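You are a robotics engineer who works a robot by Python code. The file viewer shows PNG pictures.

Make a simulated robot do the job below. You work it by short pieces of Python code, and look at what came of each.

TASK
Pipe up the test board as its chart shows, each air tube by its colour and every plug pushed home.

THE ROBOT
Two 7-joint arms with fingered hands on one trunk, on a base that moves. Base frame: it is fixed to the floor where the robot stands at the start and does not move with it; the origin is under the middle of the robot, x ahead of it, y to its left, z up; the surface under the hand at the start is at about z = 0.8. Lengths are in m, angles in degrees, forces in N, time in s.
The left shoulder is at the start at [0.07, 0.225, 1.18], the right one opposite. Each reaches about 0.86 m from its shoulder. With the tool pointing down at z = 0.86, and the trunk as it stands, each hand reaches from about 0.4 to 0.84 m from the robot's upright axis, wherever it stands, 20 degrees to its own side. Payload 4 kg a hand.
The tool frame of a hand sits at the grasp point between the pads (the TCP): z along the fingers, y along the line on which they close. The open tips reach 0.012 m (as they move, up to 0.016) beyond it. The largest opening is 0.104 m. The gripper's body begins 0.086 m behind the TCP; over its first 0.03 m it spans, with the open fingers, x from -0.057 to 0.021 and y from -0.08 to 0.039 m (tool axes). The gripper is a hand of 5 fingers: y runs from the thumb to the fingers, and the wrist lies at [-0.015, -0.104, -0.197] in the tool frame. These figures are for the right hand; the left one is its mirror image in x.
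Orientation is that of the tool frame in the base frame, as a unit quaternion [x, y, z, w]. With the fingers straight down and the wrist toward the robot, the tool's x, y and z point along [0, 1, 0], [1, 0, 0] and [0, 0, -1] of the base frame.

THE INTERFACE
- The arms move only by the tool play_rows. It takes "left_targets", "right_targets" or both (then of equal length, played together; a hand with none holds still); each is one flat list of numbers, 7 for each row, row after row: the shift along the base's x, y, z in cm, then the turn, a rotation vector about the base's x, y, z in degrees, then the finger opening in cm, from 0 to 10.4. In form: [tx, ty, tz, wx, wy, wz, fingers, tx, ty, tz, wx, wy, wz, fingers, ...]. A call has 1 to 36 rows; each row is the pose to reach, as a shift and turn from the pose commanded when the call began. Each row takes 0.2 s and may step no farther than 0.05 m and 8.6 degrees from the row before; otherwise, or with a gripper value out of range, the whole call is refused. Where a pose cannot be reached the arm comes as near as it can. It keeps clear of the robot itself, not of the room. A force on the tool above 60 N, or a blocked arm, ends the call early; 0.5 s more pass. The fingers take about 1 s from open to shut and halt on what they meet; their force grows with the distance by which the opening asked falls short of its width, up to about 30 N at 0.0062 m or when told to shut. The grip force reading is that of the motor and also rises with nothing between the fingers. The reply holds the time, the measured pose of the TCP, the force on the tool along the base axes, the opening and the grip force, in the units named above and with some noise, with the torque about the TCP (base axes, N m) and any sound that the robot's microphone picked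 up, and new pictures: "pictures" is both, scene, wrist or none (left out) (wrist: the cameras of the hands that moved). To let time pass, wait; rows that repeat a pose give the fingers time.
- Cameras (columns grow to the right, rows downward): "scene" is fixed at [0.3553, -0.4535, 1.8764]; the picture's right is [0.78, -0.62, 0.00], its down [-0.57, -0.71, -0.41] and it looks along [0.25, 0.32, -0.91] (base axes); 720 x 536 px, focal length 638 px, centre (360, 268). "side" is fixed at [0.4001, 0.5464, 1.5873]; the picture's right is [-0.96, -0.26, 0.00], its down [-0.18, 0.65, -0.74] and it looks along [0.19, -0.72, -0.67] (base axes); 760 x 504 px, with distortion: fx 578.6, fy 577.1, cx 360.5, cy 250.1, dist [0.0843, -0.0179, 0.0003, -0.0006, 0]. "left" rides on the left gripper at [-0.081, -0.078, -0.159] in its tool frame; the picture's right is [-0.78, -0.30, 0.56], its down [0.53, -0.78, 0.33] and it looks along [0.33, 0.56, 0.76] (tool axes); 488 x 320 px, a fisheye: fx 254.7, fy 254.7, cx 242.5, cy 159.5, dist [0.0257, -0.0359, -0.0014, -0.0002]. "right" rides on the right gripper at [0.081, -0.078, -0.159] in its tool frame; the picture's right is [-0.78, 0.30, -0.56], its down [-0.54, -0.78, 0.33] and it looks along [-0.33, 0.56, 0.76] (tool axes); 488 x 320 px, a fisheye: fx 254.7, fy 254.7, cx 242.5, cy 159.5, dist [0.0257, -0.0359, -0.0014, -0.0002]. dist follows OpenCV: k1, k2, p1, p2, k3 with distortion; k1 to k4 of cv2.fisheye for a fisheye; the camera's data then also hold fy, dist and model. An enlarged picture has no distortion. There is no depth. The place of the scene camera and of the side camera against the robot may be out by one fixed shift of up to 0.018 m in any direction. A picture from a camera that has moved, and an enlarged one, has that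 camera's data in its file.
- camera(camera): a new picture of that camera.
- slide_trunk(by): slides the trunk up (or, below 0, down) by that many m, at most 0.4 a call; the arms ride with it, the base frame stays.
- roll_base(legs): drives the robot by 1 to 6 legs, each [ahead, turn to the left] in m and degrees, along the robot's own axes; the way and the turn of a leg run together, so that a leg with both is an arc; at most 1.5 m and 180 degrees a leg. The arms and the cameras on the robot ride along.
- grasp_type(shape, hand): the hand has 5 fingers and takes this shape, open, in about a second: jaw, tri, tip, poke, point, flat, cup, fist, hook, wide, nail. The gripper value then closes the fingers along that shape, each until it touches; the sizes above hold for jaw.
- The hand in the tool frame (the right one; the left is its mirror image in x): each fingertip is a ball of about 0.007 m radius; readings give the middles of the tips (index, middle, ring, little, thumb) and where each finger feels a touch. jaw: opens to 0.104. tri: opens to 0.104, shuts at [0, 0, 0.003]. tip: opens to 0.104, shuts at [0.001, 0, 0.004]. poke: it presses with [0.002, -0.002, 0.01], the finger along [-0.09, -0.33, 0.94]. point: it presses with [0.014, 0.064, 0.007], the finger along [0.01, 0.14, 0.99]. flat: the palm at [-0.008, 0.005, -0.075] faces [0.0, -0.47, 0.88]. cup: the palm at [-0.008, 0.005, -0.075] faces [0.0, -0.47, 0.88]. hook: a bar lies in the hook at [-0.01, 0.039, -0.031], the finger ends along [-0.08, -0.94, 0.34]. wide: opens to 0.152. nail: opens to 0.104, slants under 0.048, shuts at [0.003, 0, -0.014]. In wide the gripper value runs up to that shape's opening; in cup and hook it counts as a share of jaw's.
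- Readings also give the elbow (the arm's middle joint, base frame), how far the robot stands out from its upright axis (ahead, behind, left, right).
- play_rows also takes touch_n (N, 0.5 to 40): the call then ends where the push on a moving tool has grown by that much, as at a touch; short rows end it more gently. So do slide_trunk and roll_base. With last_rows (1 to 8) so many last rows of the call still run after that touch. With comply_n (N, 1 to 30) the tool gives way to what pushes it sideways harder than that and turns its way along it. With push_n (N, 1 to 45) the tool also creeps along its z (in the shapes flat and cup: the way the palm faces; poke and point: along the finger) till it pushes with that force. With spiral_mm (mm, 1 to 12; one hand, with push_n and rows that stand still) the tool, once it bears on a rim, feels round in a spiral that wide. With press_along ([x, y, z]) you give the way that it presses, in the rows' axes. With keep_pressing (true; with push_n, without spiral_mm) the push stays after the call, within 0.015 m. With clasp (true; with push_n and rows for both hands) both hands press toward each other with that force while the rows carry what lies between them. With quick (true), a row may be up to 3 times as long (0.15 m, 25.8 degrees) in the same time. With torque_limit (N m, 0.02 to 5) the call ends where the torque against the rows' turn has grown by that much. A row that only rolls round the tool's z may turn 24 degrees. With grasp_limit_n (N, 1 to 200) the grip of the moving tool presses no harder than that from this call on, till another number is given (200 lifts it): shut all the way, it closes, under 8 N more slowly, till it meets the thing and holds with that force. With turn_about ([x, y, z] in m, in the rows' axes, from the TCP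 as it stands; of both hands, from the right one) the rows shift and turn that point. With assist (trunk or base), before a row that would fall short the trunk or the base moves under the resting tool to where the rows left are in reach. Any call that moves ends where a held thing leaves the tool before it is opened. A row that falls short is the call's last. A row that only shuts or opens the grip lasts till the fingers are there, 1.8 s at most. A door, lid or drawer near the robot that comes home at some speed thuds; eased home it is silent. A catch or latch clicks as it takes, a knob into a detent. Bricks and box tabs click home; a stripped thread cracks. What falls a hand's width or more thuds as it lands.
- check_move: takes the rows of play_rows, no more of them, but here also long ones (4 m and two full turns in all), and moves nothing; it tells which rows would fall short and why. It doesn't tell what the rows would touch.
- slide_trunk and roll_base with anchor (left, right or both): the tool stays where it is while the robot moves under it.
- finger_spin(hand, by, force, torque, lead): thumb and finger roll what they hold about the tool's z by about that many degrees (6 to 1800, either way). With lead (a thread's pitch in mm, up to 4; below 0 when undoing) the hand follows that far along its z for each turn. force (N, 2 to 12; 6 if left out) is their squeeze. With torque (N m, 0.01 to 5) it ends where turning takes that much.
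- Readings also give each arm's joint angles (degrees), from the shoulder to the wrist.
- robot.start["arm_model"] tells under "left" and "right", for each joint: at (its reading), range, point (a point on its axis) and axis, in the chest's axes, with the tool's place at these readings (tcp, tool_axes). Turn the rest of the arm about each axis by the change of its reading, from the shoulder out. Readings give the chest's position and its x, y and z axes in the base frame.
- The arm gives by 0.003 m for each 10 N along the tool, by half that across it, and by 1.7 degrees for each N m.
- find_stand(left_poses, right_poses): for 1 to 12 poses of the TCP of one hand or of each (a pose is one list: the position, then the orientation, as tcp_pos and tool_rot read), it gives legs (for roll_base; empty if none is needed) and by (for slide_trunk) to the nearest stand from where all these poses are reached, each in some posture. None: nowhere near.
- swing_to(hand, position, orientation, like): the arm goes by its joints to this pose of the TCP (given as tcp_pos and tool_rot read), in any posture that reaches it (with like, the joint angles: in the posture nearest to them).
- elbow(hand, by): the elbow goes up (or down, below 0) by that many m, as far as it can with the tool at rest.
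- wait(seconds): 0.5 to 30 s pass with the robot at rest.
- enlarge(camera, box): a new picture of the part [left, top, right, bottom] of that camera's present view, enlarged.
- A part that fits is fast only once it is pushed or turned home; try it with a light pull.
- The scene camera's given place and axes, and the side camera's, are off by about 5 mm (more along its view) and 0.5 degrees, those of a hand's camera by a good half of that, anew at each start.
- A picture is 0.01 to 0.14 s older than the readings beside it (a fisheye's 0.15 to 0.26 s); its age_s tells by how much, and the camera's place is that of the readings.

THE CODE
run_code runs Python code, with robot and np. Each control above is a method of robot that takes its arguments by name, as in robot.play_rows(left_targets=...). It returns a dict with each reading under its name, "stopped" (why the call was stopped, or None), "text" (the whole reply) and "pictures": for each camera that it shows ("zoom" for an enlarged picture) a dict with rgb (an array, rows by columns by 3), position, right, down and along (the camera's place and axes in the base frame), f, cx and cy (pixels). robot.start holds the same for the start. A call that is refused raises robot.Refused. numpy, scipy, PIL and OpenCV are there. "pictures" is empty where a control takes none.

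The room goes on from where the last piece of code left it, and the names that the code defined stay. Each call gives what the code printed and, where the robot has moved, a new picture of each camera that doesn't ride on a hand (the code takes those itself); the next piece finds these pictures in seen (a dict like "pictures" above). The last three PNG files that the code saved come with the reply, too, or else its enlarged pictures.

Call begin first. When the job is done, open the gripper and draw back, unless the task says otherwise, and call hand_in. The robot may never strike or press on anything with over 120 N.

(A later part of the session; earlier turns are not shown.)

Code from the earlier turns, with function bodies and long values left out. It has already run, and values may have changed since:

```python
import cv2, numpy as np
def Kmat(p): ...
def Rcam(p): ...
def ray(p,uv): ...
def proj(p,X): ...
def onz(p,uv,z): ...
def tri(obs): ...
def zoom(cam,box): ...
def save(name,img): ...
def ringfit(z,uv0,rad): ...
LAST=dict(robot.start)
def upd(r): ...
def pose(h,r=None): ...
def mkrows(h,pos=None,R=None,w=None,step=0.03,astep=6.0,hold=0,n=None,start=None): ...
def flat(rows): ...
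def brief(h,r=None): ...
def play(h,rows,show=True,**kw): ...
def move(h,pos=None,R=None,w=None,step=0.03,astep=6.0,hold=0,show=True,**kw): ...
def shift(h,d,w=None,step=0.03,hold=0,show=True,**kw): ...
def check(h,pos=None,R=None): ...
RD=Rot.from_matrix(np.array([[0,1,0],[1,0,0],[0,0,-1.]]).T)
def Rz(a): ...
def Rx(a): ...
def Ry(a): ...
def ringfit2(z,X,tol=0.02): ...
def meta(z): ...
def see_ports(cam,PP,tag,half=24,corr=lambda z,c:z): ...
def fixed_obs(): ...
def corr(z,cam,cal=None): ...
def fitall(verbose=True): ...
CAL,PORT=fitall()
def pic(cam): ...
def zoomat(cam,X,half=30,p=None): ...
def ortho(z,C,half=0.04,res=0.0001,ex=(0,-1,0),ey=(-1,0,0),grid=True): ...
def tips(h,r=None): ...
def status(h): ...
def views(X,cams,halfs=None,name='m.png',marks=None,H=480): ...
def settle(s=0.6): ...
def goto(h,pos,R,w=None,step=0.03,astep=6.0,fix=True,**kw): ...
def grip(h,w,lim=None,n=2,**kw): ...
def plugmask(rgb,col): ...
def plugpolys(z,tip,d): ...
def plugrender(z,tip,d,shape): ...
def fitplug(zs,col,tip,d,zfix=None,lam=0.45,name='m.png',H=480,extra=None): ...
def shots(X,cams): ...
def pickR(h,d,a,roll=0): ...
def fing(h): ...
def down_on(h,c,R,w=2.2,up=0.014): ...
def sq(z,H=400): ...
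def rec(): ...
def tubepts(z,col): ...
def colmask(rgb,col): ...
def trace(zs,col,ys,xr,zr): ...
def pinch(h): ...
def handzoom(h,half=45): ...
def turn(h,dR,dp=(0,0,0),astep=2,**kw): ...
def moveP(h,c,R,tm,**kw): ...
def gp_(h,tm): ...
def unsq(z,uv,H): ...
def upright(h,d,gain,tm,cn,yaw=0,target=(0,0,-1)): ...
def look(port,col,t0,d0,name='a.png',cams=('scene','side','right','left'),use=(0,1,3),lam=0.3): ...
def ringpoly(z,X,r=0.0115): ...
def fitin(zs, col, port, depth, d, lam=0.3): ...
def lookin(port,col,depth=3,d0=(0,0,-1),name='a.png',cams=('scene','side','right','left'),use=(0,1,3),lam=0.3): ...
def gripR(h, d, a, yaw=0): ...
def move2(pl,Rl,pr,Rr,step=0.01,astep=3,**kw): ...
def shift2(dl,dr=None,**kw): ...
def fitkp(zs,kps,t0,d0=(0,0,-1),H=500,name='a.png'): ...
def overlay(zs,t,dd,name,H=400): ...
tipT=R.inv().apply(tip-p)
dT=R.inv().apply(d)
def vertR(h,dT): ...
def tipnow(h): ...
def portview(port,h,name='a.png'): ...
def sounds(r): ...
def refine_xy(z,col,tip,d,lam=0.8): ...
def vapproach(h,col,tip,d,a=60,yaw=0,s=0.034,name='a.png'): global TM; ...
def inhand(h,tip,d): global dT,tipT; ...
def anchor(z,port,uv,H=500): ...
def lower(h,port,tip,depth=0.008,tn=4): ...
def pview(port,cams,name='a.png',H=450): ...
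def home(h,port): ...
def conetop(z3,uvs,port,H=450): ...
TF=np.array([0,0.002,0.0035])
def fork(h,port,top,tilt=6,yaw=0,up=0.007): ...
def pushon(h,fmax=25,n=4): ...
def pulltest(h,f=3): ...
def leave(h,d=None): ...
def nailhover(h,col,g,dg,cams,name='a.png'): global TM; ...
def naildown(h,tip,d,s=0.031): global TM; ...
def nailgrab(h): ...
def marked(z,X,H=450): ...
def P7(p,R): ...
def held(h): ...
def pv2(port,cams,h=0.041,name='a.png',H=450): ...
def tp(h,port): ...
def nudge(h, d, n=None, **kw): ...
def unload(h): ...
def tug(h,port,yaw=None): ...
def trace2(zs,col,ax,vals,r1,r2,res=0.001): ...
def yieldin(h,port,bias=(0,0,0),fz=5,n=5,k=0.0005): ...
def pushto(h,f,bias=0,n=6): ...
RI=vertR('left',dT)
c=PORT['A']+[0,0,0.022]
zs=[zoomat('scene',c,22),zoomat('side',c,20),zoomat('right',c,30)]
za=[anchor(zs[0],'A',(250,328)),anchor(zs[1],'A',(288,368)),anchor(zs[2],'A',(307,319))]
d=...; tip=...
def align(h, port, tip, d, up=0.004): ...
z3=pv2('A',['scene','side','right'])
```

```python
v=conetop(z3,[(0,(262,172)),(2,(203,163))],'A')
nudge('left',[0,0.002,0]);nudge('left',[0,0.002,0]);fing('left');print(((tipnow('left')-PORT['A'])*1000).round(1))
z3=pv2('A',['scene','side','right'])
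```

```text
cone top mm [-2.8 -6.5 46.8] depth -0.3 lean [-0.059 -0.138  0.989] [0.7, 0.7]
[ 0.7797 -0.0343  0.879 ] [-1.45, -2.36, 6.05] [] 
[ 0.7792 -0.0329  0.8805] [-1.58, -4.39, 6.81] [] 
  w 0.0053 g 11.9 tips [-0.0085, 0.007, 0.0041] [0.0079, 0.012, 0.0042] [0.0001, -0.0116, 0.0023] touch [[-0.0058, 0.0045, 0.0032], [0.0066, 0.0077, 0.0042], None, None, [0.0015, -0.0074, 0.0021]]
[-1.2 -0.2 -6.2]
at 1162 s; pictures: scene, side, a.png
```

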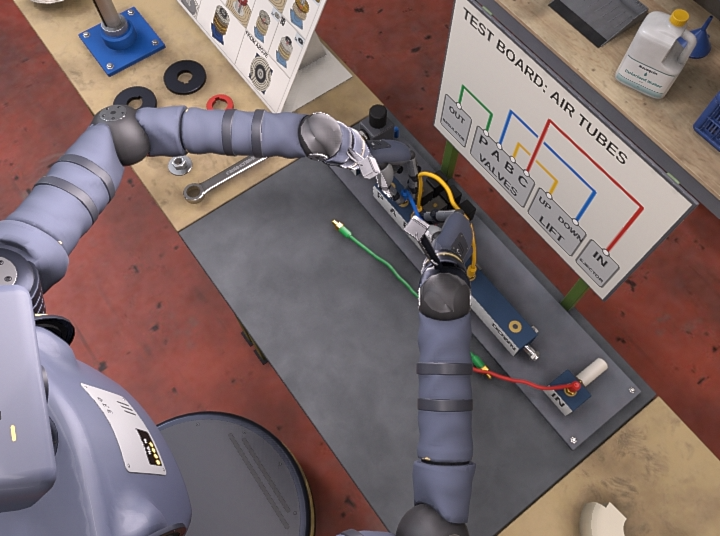

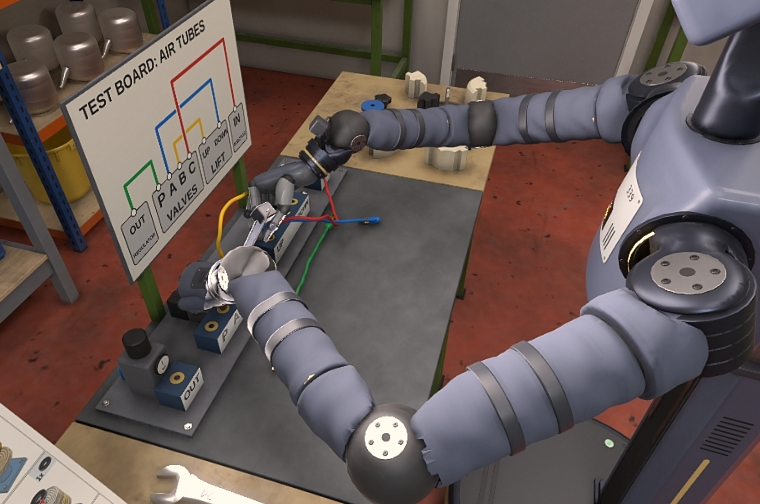

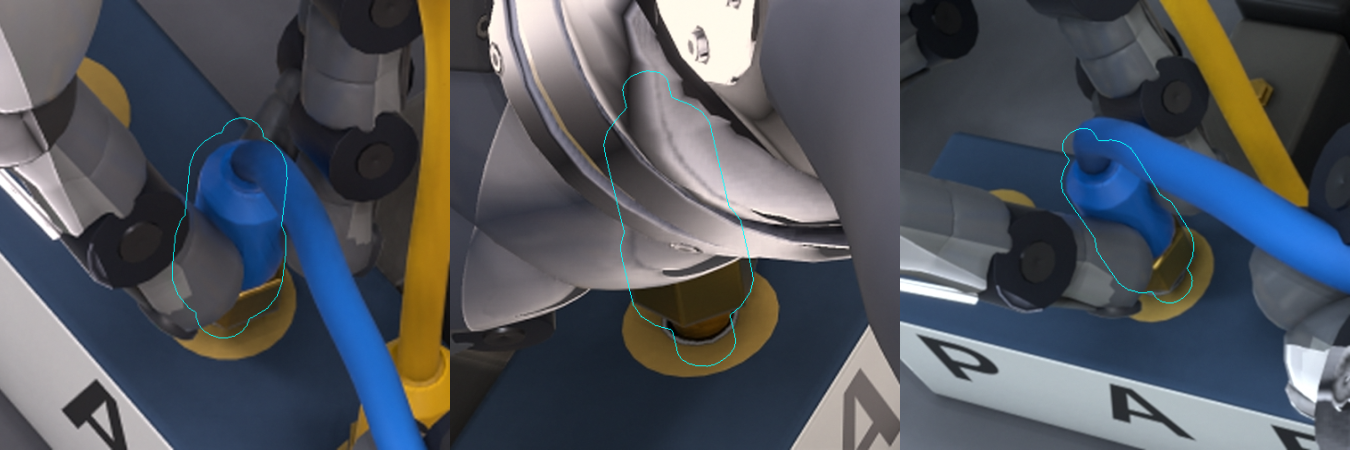

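```python
nudge('left',[0,-0.001,0.002])
grip('left',1.6,200,n=3,show=False);settle()
R=Rx(-4)*RD
c=PORT['A']+[-0.0005,-0.002,0.045]
goto('left',c-R.apply(TF),R,step=0.002,astep=1.5,fix=True,touch_n=4);tp('left','A');print(LAST['left_mean force'])
z3=pv2('A',['left','side','right'])
```

```text
[ 0.7792 -0.0329  0.8806] [-1.89, -3.47, 5.5] [] 
left t 1171.6 p [ 0.7792 -0.0343  0.8946] z [-0.008 -0.074 -0.997] y [ 1.     0.004 -0.009] F [0.0, 0.0, -0.3] T [-0.02, 0.02, 0.0] w 0.0163 g 0.0 stop None
tips-port [[12.0, -12.6, 42.3], [12.0, 4.4, 41.0], [-18.0, -3.0, 43.2]]
[0.44, 0.12, -0.44]
at 1172 s; pictures: scene, side, a.png
```

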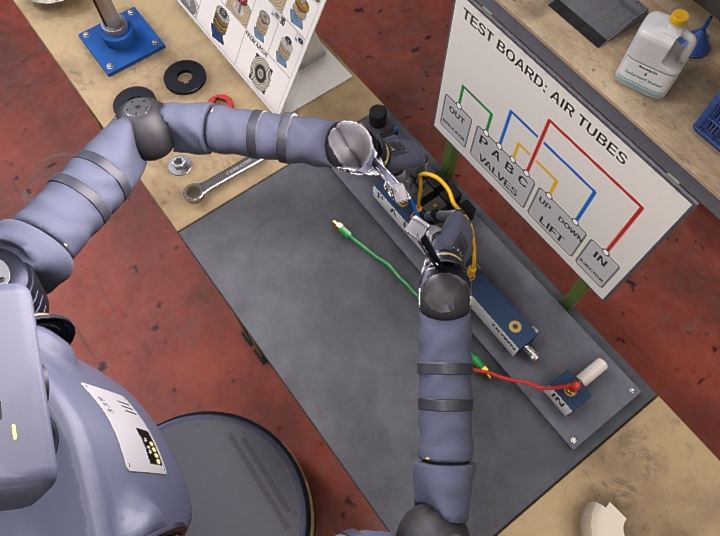

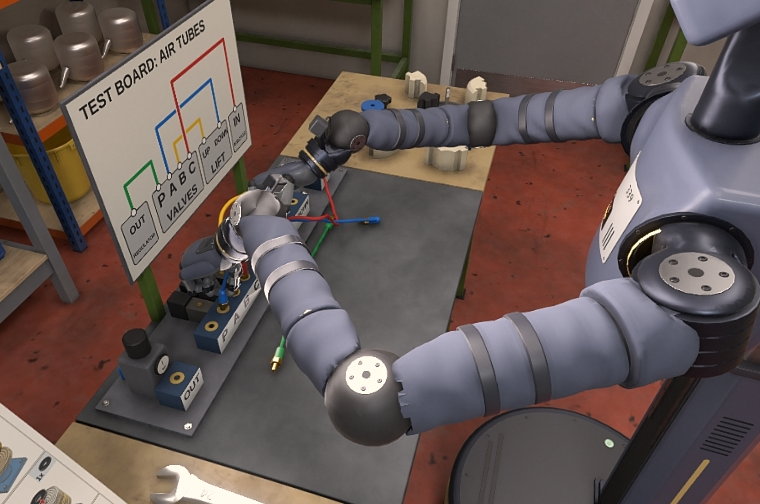

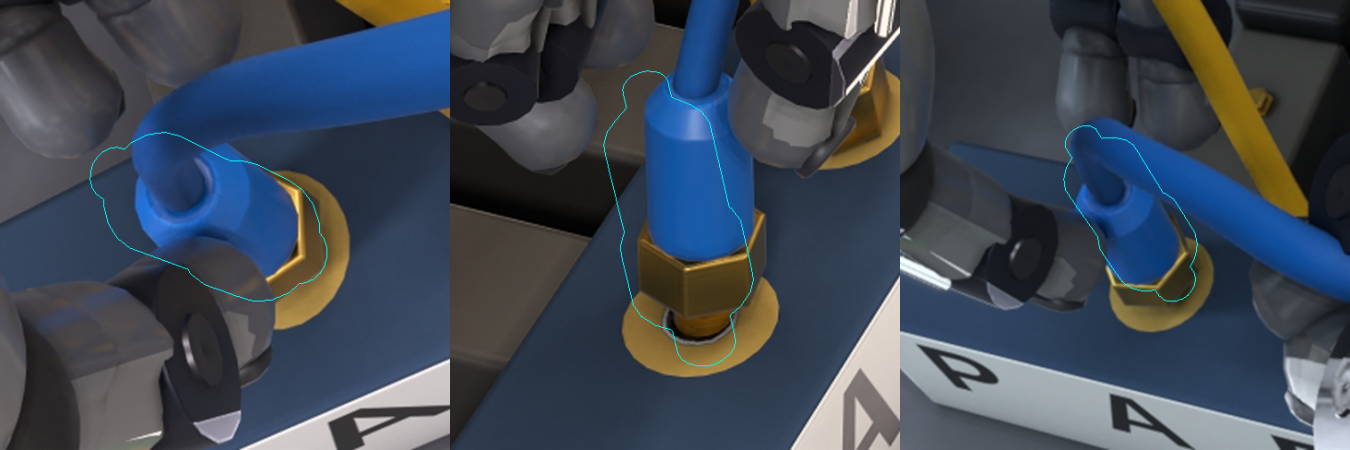

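```python
v=conetop(z3,[(0,(180,187)),(1,(248,87)),(2,(207,195))],'A')
c=PORT['A']+v*[1.1,1.15,1]+[0,0,0.004]
goto('left',c-R.apply(TF),R,step=0.002,astep=1.5,fix=True);tp('left','A')
grip('left',0.45,25,n=3,show=False);settle();fing('left');print(LAST['left_mean force']);tp('left','A')
def circ(h,port):
    a,b,c=(tips(h)[[0,1,4]]-PORT[port])[:,:2]
    A=2*np.array([b-a,c-a]);o=np.linalg.solve(A,[b@b-a@a,c@c-a@a]);print('fork centre mm',(o*1000).round(1),'radius',round(np.linalg.norm(a-o)*1000,1));return o
o=circ('left','A')
z3=pv2('A',['left','side','right'])
```

```text
cone top mm [-4.8 -5.6 41.1] depth 5.3 lean [-0.114 -0.134  0.984] [1.4, 0.7, 2.1]
left t 1174.3 p [ 0.7754 -0.0368  0.8972] z [-0.003 -0.065 -0.998] y [ 1.    -0.007 -0.003] F [-0.6, 0.1, -0.6] T [-0.02, 0.01, 0.02] w 0.0163 g 0.0 stop None
tips-port [[8.1, -15.3, 44.9], [8.3, 1.8, 43.7], [-21.8, -5.3, 45.7]]
  w 0.0031 g 0.0 tips [-0.0086, 0.0094, 0.0044] [0.0087, 0.0114, 0.004] [0.0002, -0.0118, 0.0043] touch [None, [0.0065, 0.0073, 0.0112], None, None, None]
[1.12, 0.06, 1.98]
tips-port [[2.5, -15.2, 46.2], [4.6, 2.0, 45.5], [-18.7, -6.3, 45.8]]
fork centre mm [-5.8 -5.5] radius 12.8
at 1176 s; pictures: scene, side, a.png
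```

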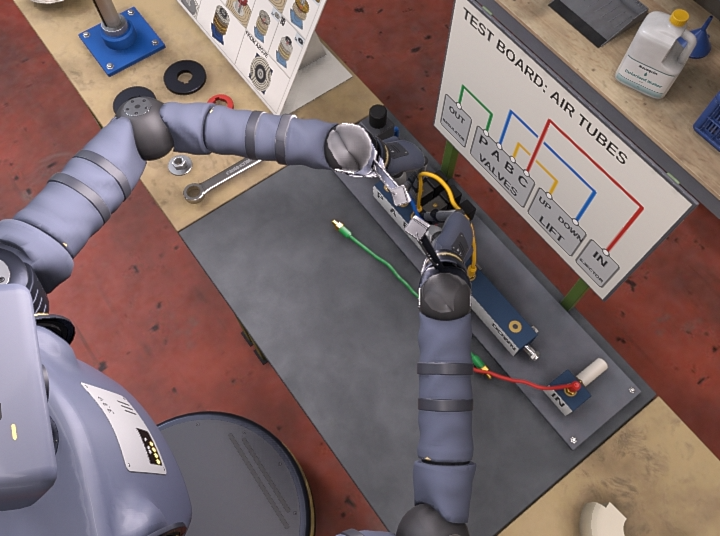

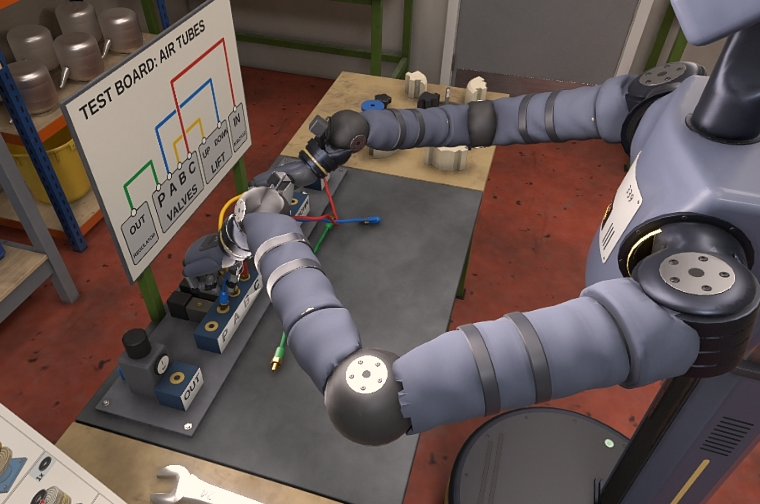

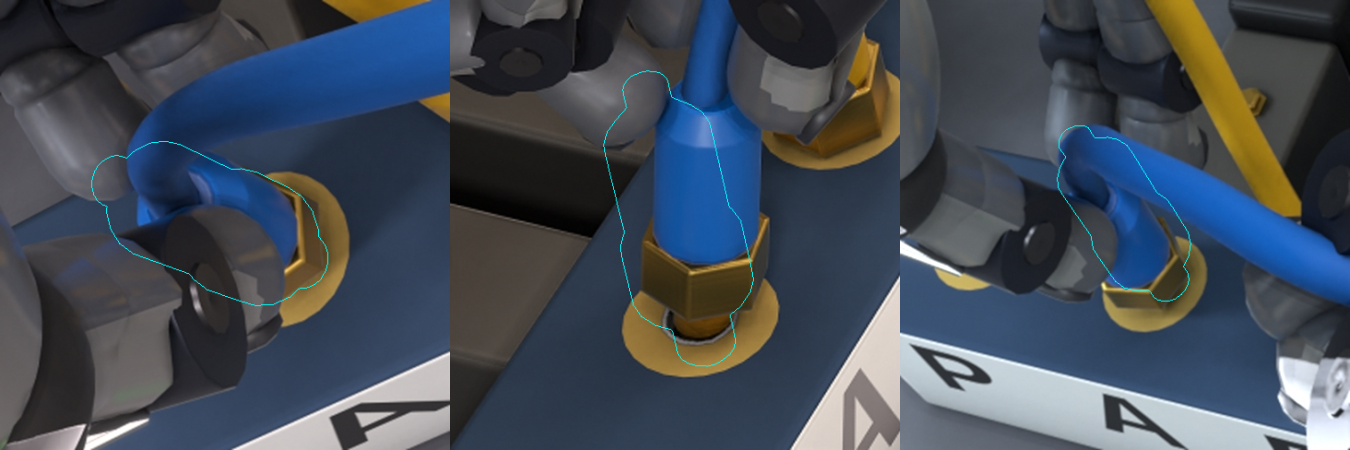

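```python
nudge('left',[0.003,0.003,0.0015]);fing('left');o=circ('left','A')
nudge('left',np.r_[-o+[-0.0005,0.001],0]);fing('left');o=circ('left','A')
z3=pv2('A',['left','side','right'],name='b.png')
s=pushto('left',6);fing('left');tp('left','A');o=circ('left','A')
z3=pv2('A',['left','side','right'])
```

```text
[ 0.7793 -0.0358  0.8999] [-0.26, -0.69, -1.85] [] 
  w 0.0043 g 0.0 tips [-0.0086, 0.0094, 0.0044] [0.0081, 0.0079, 0.0032] [-0.0003, -0.0105, 0.0029] touch [None, [0.0046, 0.007, 0.0115], None, None, None]
fork centre mm [-1.6 -5.9] radius 11.4
[ 0.7788 -0.029   0.9003] [-0.22, 0.12, -0.17] [] 
  w 0.0028 g 0.0 tips [-0.0096, 0.0094, 0.003] [0.009, 0.0086, 0.0039] [-0.0003, -0.0105, 0.0029] touch [None, [0.0046, 0.007, 0.0115], None, None, None]
fork centre mm [-1.6  1.2] radius 12.0
[ 0.78   -0.0294  0.8954] [-0.04, -0.04, 2.49] [] 
[ 0.7784 -0.0288  0.8953] [0.28, 0.11, 4.59] [] 
  w 0.006 g 0.0 tips [-0.0095, 0.0087, 0.0036] [0.009, 0.0086, 0.0039] [-0.0002, -0.0113, 0.0024] touch [[-0.0091, 0.0066, 0.0084], None, None, None, [-0.0017, -0.0065, 0.0081]]
tips-port [[5.2, -7.5, 43.7], [5.2, 11.0, 42.1], [-14.7, 2.0, 44.3]]
fork centre mm [-2.6  1.7] radius 12.1
at 1185 s; pictures: scene, side, b.png, a.png
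```

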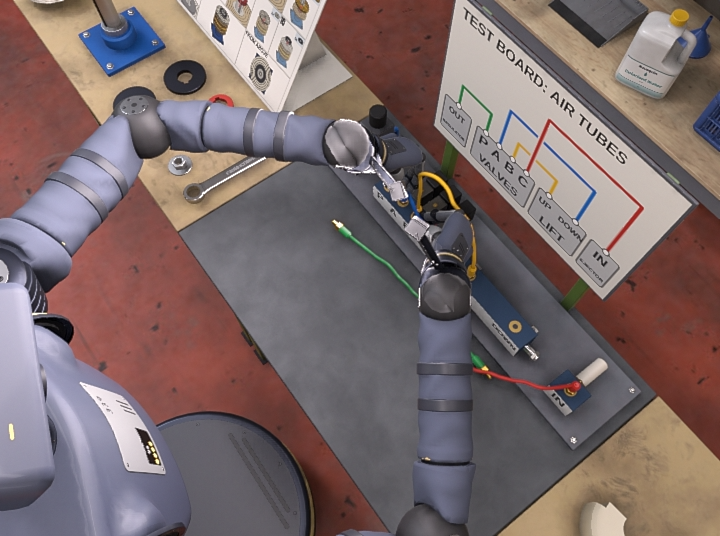

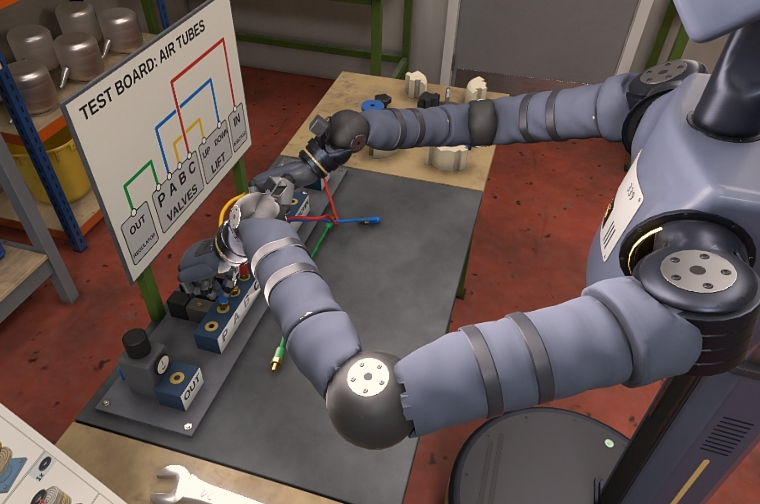

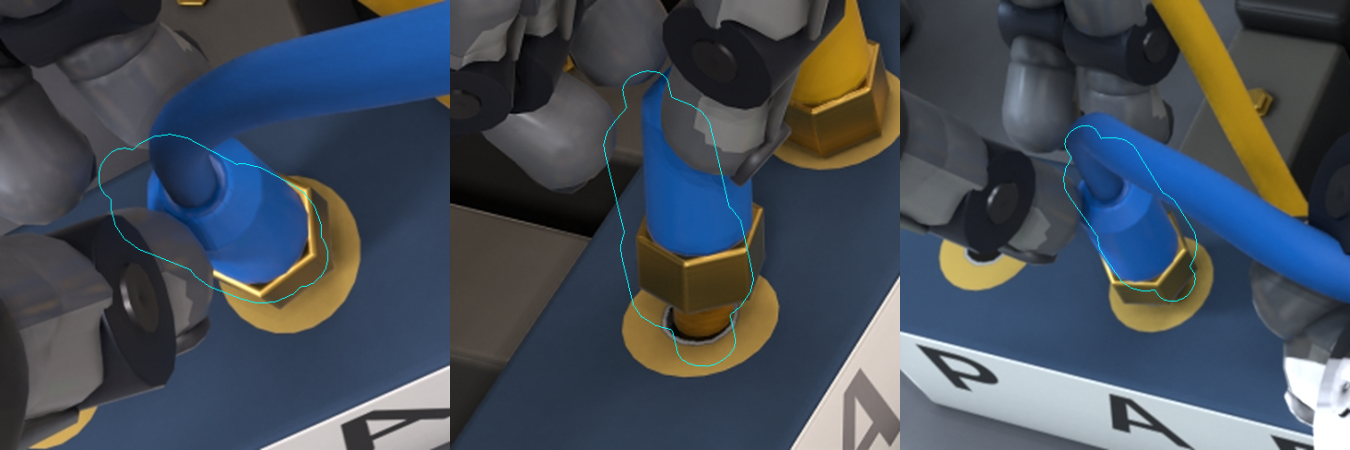

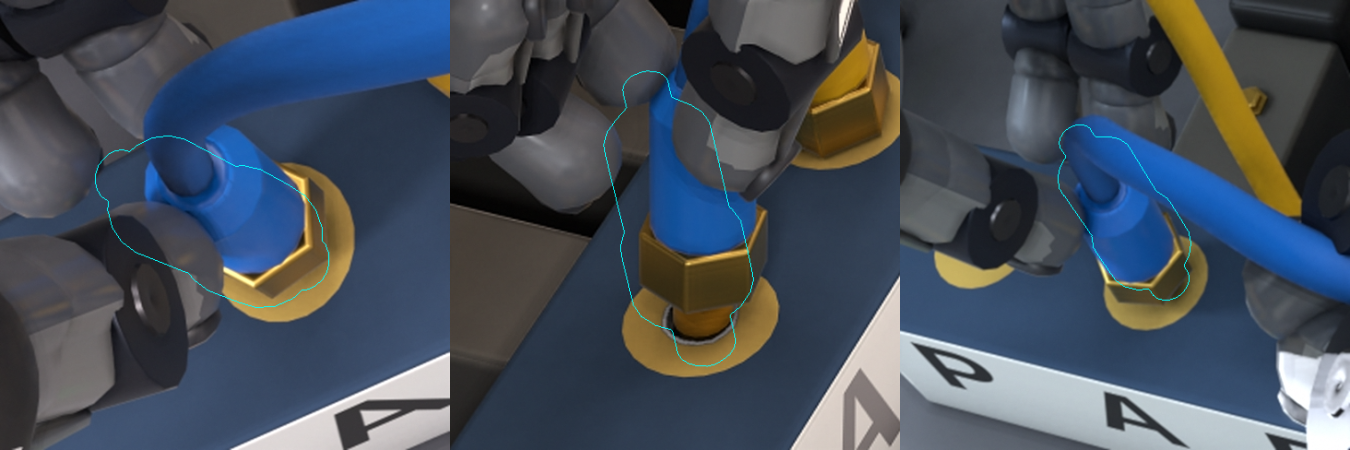

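```python
v=conetop(z3,[(0,(190,172)),(2,(205,187))],'A')
nudge('left',[0,0,0.007],n=4)
o=circ('left','A');nudge('left',np.r_[np.array([-0.005,-0.0068])-o,0]);o=circ('left','A')
s=pushto('left',4);fing('left');tp('left','A');o=circ('left','A')
z3=pv2('A',['left','side','right'],name='b.png')
for i in range(3):
    nudge('left',np.r_[-o/(3-i),-0.0003],n=3);o=circ('left','A')
fing('left');tp('left','A')
z3=pv2('A',['left','side','right'])
```

```text
cone top mm [-3.1 -5.7 39.9] depth 6.6 lean [-0.076 -0.142  0.987] [1.9, 1.9]
[ 0.7782 -0.0291  0.9002] [-0.18, 0.21, -0.3] [] 
fork centre mm [-1.8  1.6] radius 11.3
[ 0.7751 -0.0346  0.9007] [0.91, 1.56, 1.03] [] 
fork centre mm [-4.6 -3.2] radius 11.6
[ 0.7763 -0.0348  0.898 ] [1.23, 2.38, 1.58] [] 
[ 0.7758 -0.0351  0.8964] [0.54, 1.79, 2.2] [] 
[ 0.7764 -0.0356  0.8961] [0.56, 2.77, 3.99] [] 
  w 0.0009 g 0.0 tips [-0.0087, 0.0096, 0.0047] [0.0072, 0.0091, 0.0032] [0.0003, -0.0099, 0.0032] touch [[-0.0062, 0.0089, 0.0101], [0.0039, 0.0068, 0.0114], None, None, [0.0002, -0.0074, 0.0087]]
tips-port [[4.1, -13.5, 43.4], [3.7, 2.4, 43.8], [-15.3, -4.4, 44.2]]
fork centre mm [-4.1 -5.8] radius 11.3
[ 0.777  -0.0351  0.8959] [-0.47, 0.01, 3.83] [] 
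fork centre mm [-3.3 -3.4] radius 11.7
[ 0.7783 -0.0345  0.8961] [-1.96, 0.45, 4.72] [] 
fork centre mm [ 0.4 -4.4] radius 10.2
[ 0.7786 -0.0322  0.8972] [-1.67, -1.69, 5.33] [] 
fork centre mm [-1.  -1.8] radius 11.1
  w 0.003 g 0.6 tips [-0.0087, 0.0096, 0.0037] [0.0095, 0.0074, 0.0044] [-0.0009, -0.0088, 0.0023] touch [[-0.0069, 0.0077, 0.0095], None, None, None, [0.0, -0.0077, 0.0084]]
tips-port [[6.3, -10.1, 45.5], [4.3, 8.0, 43.5], [-12.1, -2.1, 46.3]]
at 1198 s; pictures: scene, side, b.png, a.png
```

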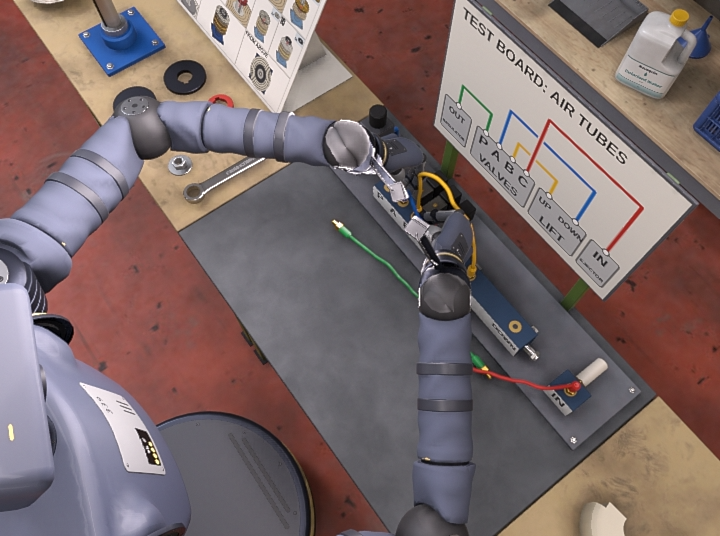

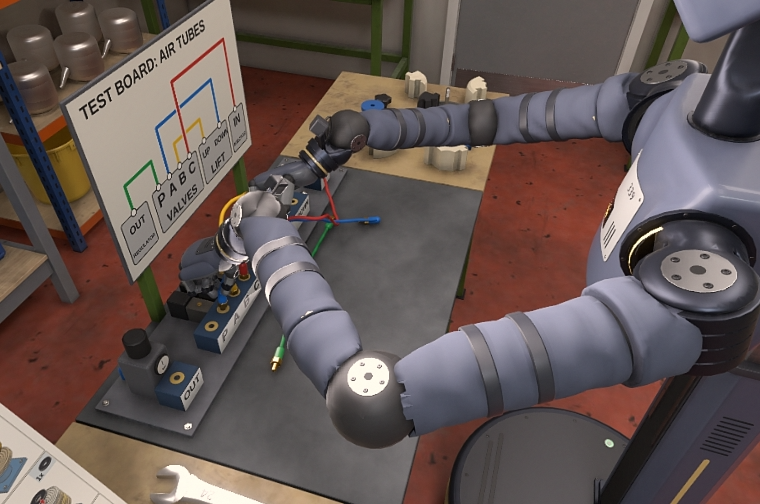

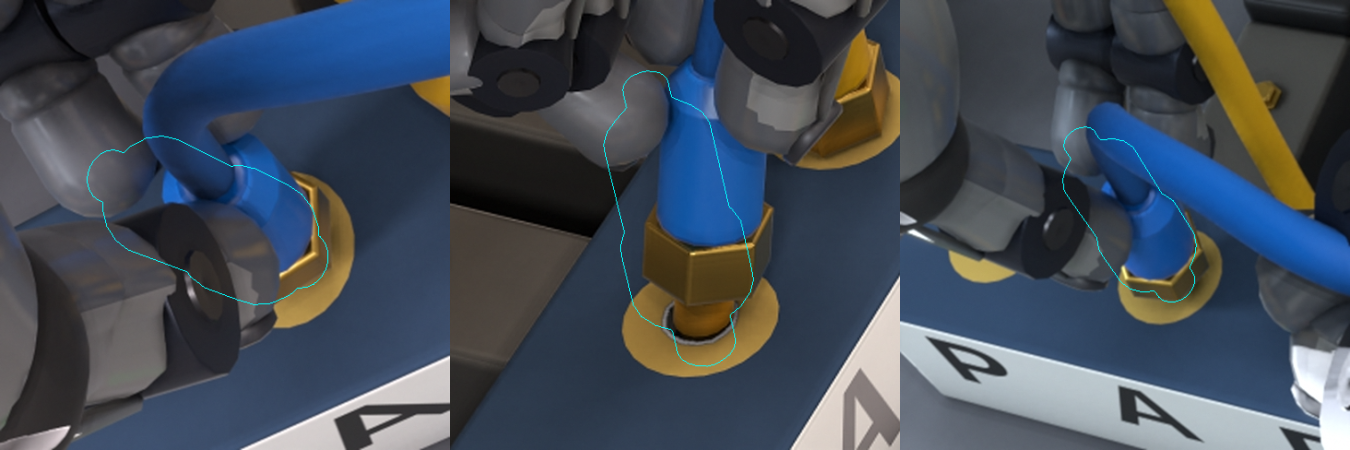

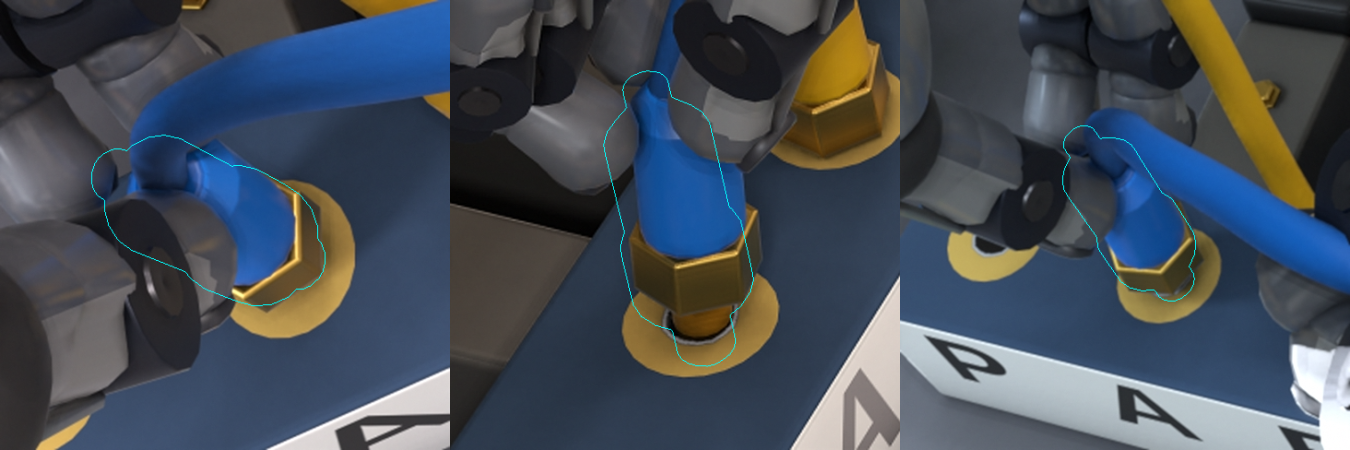

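```python
v=conetop(z3,[(0,(175,170)),(1,(222,85)),(2,(210,165))],'A')
nudge('left',[0.0005,0.002,-0.0005],n=3);nudge('left',[0,0.002,-0.0005],n=3);o=circ('left','A')
s=pushto('left',9);fing('left');tp('left','A');o=circ('left','A')
z3=pv2('A',['left','side','right'])
```

```text
cone top mm [-1.1 -5.  41.4] depth 5.3 lean [-0.026 -0.121  0.992] [0.3, 0.4, 0.4]
[ 0.7776 -0.0287  0.8979] [-1.8, -2.01, 5.37] [] 
[ 0.7779 -0.0284  0.8959] [-1.69, -2.97, 5.18] [] 
fork centre mm [-1.7  2. ] radius 11.1
[ 0.7796 -0.0273  0.8956] [-1.78, -3.55, 9.24] [] 
  w 0.003 g 0.6 tips [-0.0087, 0.0085, 0.0039] [0.0095, 0.0074, 0.0044] [-0.0009, -0.0089, 0.0028] touch [[-0.0067, 0.0083, 0.0092], None, None, None, [-0.0011, -0.0077, 0.0094]]
tips-port [[6.2, -5.3, 43.8], [5.3, 12.9, 41.9], [-11.1, 2.8, 44.2]]
fork centre mm [-0.3  3.5] radius 10.9
at 1203 s; pictures: scene, side, a.png
```

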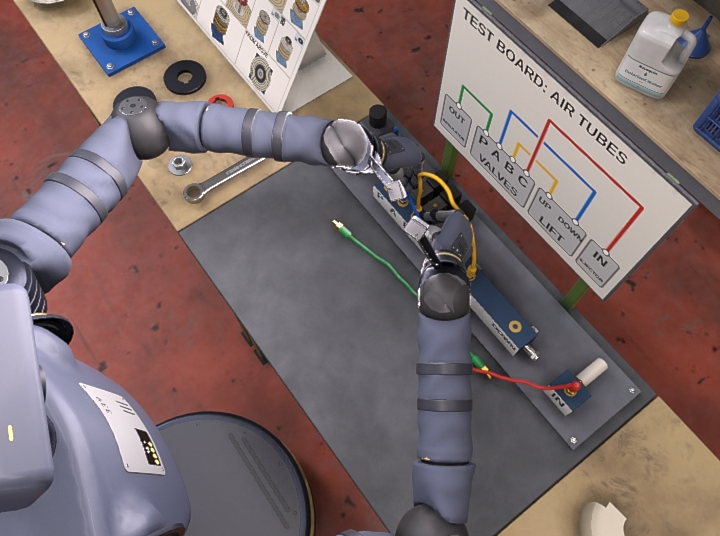

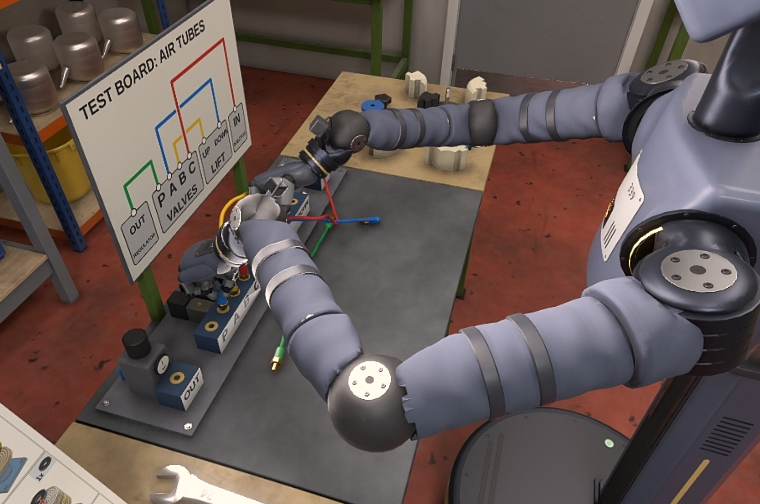

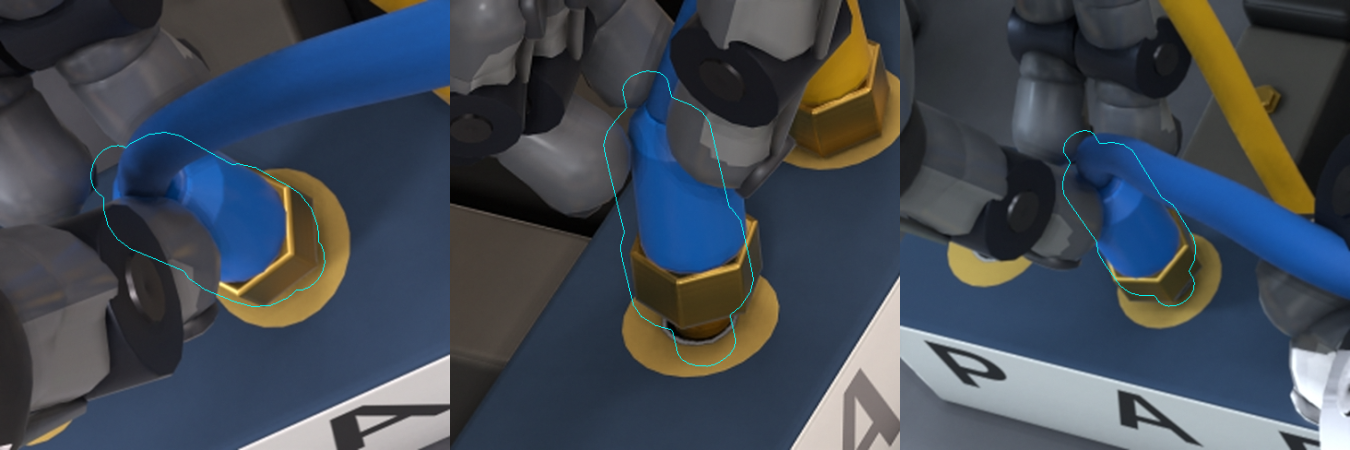

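```python
print(LAST['right_mean force'],LAST['left_ft_torque'])
v=conetop(z3,[(0,(158,178)),(1,(215,108)),(2,(197,175))],'A')
nudge('left',[0.0005,-0.0015,0],n=2);o=circ('left','A')
s=pushto('left',19);fing('left');tp('left','A');o=circ('left','A')
z3=pv2('A',['left','side','right'],h=0.034)
```

```text
[1.58, 1.93, -2.59] [-0.08, -0.02, -0.02]
cone top mm [-1.1 -2.1 40. ] depth 6.9 lean [-0.028 -0.052  0.998] [0.7, 0.3, 0.9]
[ 0.7796 -0.0278  0.8956] [-1.48, -2.83, 8.16] [] 
fork centre mm [-0.3  3. ] radius 10.9
[ 0.7797 -0.0288  0.8957] [-2.77, -3.13, 12.25] [] 
[ 0.7787 -0.0292  0.8947] [-3.13, -2.3, 18.03] [] 
  w 0.0035 g 0.7 tips [-0.0096, 0.0074, 0.0038] [0.0095, 0.0074, 0.0044] [-0.0009, -0.0089, 0.0028] touch [[-0.0068, 0.0076, 0.0096], None, None, None, [-0.0008, -0.0087, 0.0087]]
tips-port [[4.2, -8.1, 43.1], [4.4, 11.0, 41.1], [-12.0, 0.9, 43.2]]
fork centre mm [-1.1  1.5] radius 10.9
at 1207 s; pictures: scene, side, a.png
```

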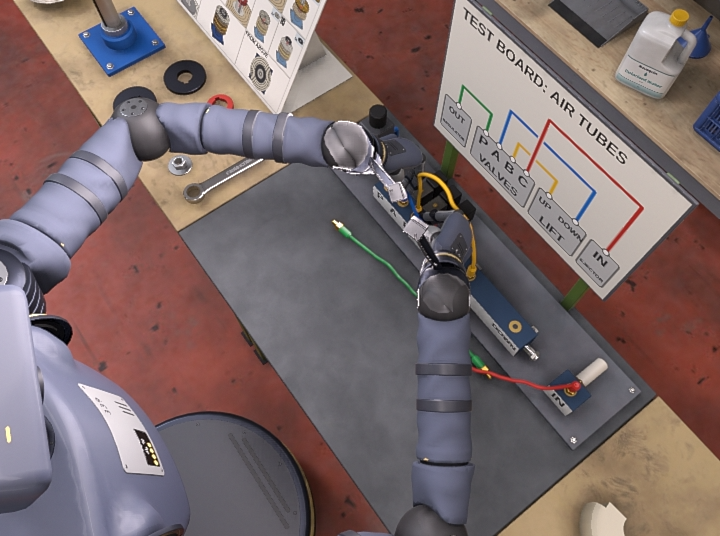

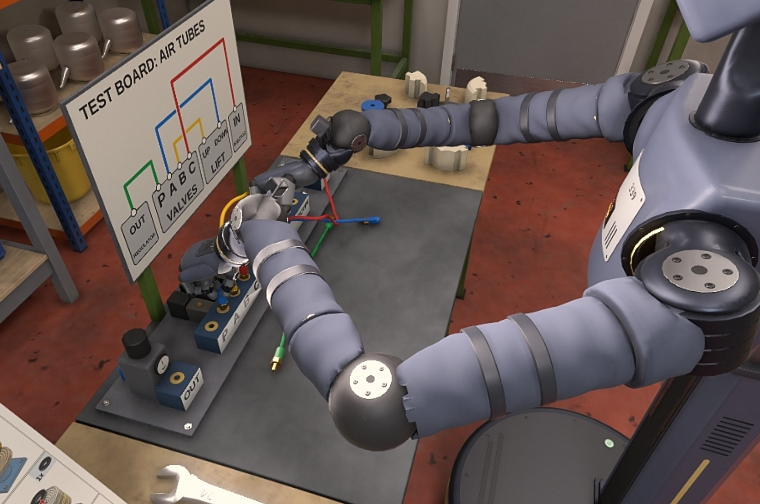

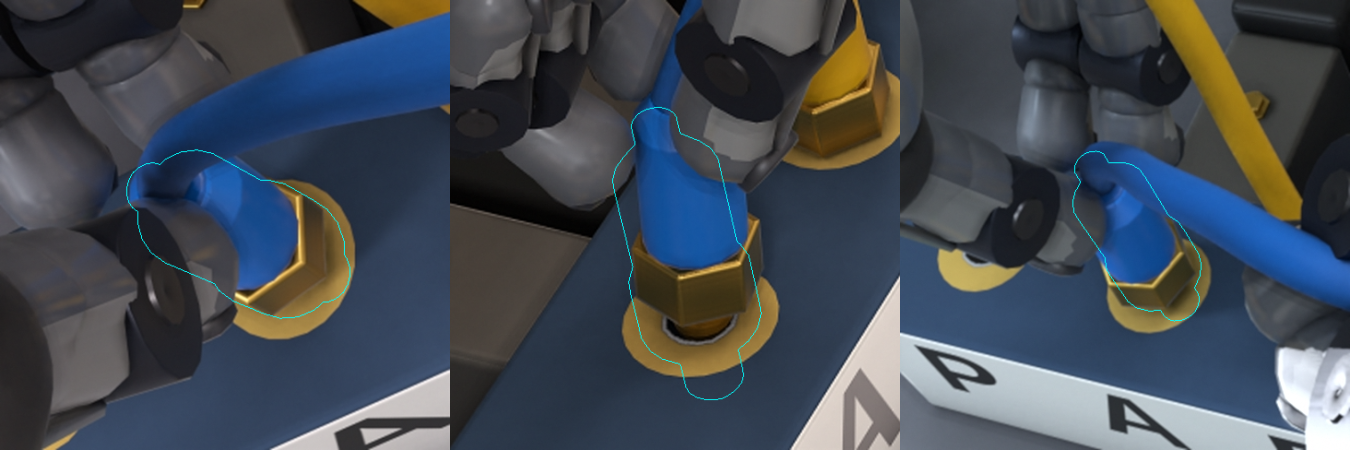

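```python
s=nudge('right',[0.008,0.008,-0.010],n=6);print(LAST['left_mean force'])
if not s:
    s=nudge('left',[0.0015,0.0015,0],n=3)
if not s:
    z3=pv2('A',['left','side','right'],h=0.039,name='b.png')
fing('left');tp('left','A');o=circ('left','A')
z3=pv2('A',['left','side','right'],h=0.034)
```

```text
[ 0.7431 -0.1094  0.9435] [-0.18, -0.29, 0.59] [] 
[-1.13, 0.19, 14.91]
[ 0.7813 -0.0264  0.89  ] [-1.29, -0.12, 11.3] ['heard: snap'] 
  w 0.0034 g 0.4 tips [-0.0084, 0.0085, 0.0039] [0.0095, 0.0074, 0.0044] [0.0004, -0.0086, 0.0028] touch [[-0.007, 0.0062, 0.0089], None, None, None, [-0.0001, -0.0075, 0.0091]]
tips-port [[7.9, -4.0, 38.1], [6.9, 13.8, 36.3], [-9.1, 5.0, 38.5]]
fork centre mm [1.5 4.6] radius 10.7
at 1212 s; pictures: scene, side, a.png
```

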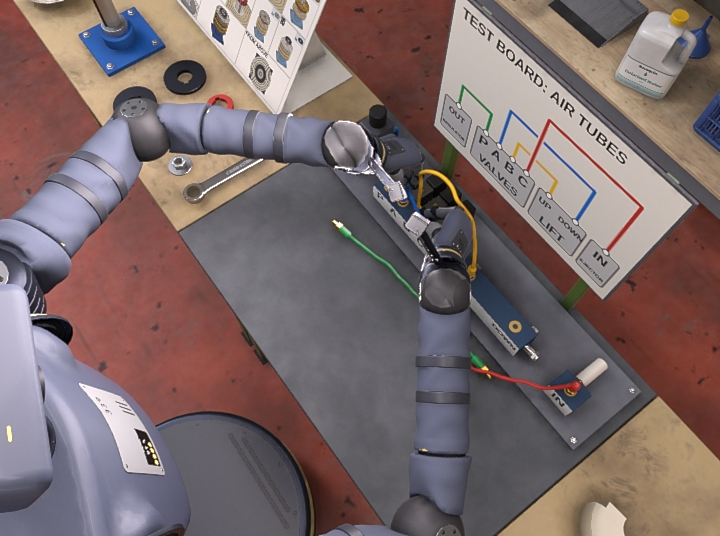

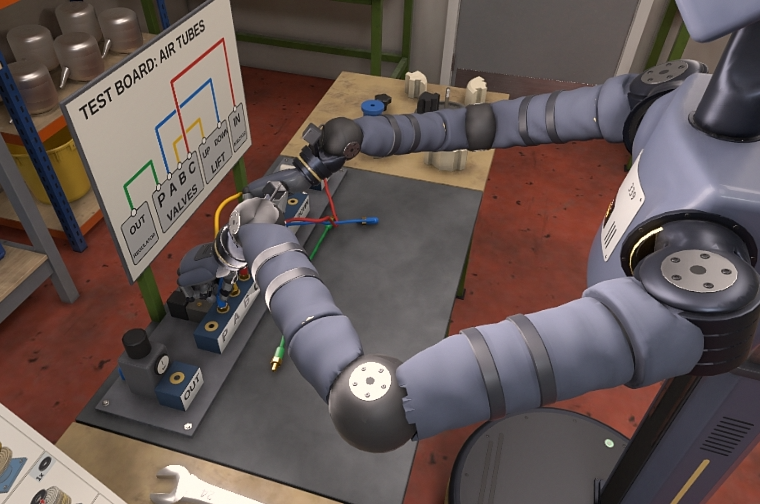

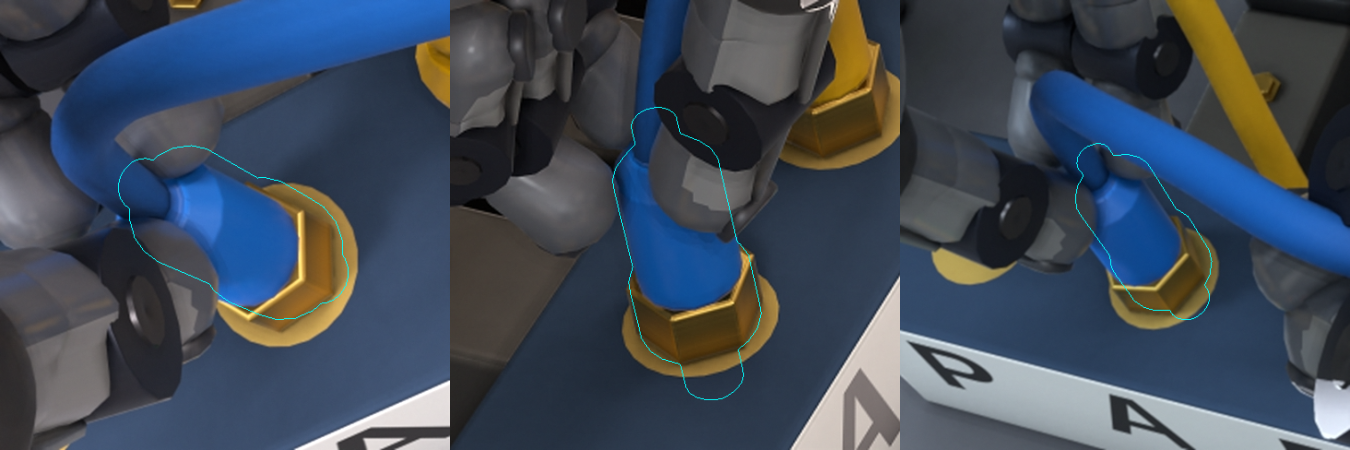

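```python
unload('left');tug('left','A')
grip('left',2.4,200,n=3,show=False)
shift('left',[0,0.035,0.03],step=0.006,touch_n=4);shift('left',[-0.05,0.02,0.04],step=0.01,touch_n=4)
goto('left',[0.64,0.10,1.0],Rz(-10)*Rx(-30)*RD,step=0.02,astep=4,fix=False)
goto('right',[0.695,-0.09,0.915],Rz(-25)*Rx(25)*RD,step=0.005,astep=2,fix=False,touch_n=3)
grip('right',3.0,200,n=3,show=False)
p,R=pose('right');shift('right',R.apply([0,0,-0.05])+[0,0,0.03],step=0.01,touch_n=4)
goto('right',[0.58,-0.42,1.02],Rx(20)*RD,step=0.02,astep=4,fix=False);settle(1)
```

```text
[ 0.7808 -0.0243  0.8905] [-0.9, -1.06, 1.64] [] 
[ 0.7805 -0.0247  0.8912] [-0.85, -0.26, -0.19] [] 
left t 1218.0 p [ 0.7817 -0.0303  0.8764] z [-0.    -0.068 -0.998] y [ 1.    -0.007  0.   ] F [0.1, -0.6, -0.4] T [0.0, 0.03, 0.01] w 0.0232 g 0.0 stop None
  w 0.0068 g 6.9 tips [-0.0079, 0.0068, 0.004] [0.0097, 0.0106, 0.0035] [0.0001, -0.0149, 0.0031] touch [[-0.0047, 0.0024, 0.0039], [0.0055, 0.005, 0.0054], None, None, [0.0012, -0.009, 0.0031]]
[1.0, 0.16, 0.23]
[ 0.7821 -0.0305  0.8765] [1.45, 1.01, -1.08] [] 
[ 0.7813 -0.031   0.8769] [0.99, 0.17, -2.64] [] 
[ 0.7815 -0.0296  0.8758] [2.18, -0.31, -0.26] [] 
left t 1228.0 p [0.7805 0.0033 0.908 ] z [-0.    -0.068 -0.998] y [ 1.    -0.007  0.   ] F [-0.4, 0.4, -0.6] T [-0.01, -0.02, 0.02] w 0.0245 g 0.1 stop None
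left t 1231.1 p [0.7301 0.0244 0.9458] z [ 0.001 -0.066 -0.998] y [ 1.    -0.007  0.002] F [0.6, -0.4, -0.2] T [0.0, -0.04, -0.01] w 0.0245 g 0.1 stop None
left t 1233.6 p [0.641  0.0987 1.0009] z [-0.083 -0.488 -0.869] y [ 0.985 -0.173  0.003] F [-0.3, 0.3, 0.5] T [-0.01, 0.02, -0.02] w 0.0245 g 0.0 stop None
right t 1238.6 p [ 0.6934 -0.0929  0.9168] z [ 0.18   0.379 -0.908] y [ 0.906 -0.423  0.003] F [0.9, -0.1, -0.4] T [0.01, 0.01, 0.0] w 0.0 g 7.2 stop None
right t 1243.7 p [ 0.6858 -0.1113  0.9935] z [ 0.178  0.378 -0.908] y [ 0.907 -0.421  0.003] F [-0.6, 0.6, 0.6] T [-0.03, 0.02, 0.02] w 0.03 g 0.1 stop None
right t 1248.3 p [ 0.5794 -0.4175  1.0201] z [ 0.004  0.345 -0.938] y [ 1.    -0.006  0.002] F [-0.6, -0.1, 0.1] T [-0.02, 0.0, 0.0] w 0.03 g 0.0 stop None
at 1249 s; pictures: scene, side
```

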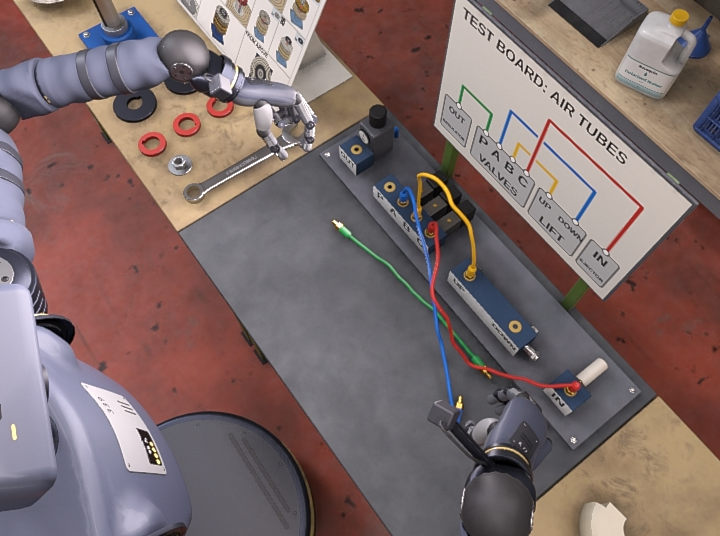

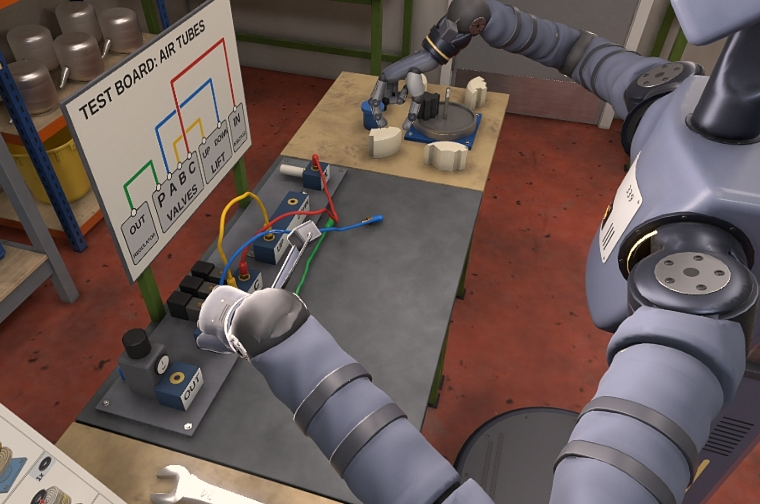

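```python
c=np.array([0.67,-0.22,0.88])
zs=[zoomat('scene',c,120),zoomat('side',c,100),zoomat('left',c,70),zoomat('right',c,120)]
T=trace2(zs,'blue',1,np.arange(-0.08,-0.39,-0.03),(0.57,0.80),(0.80,1.0));print(T.round(4));print(np.cumsum(np.linalg.norm(np.diff(T[::-1,:3],axis=0),axis=1)).round(3))
save('a.png',np.vstack([np.hstack([marked(z,T[:,:3],500) for z in zs[:2]]),np.hstack([marked(z,T[:,:3],500) for z in zs[2:]])]))
```

```text
[[ 0.755  -0.08    0.951   9.      3.    ]
 [ 0.734  -0.11    0.962   9.8568  4.    ]
 [ 0.72   -0.14    0.947   3.6575  3.    ]
 [ 0.712  -0.17    0.923   8.6376  4.    ]
 [ 0.587  -0.2     0.943   5.3844  2.    ]
 [ 0.674  -0.23    0.887   7.6724  4.    ]
 [ 0.659  -0.26    0.868  11.2837  4.    ]
 [ 0.647  -0.29    0.845  11.5404  4.    ]
 [ 0.631  -0.32    0.832  11.0536  4.    ]
 [ 0.614  -0.35    0.821   9.9143  4.    ]
 [ 0.613  -0.38    0.802   7.9636  4.    ]]
[0.036 0.072 0.108 0.148 0.186 0.294 0.424 0.463 0.5   0.538]
at 1249 s; pictures: a.png
```

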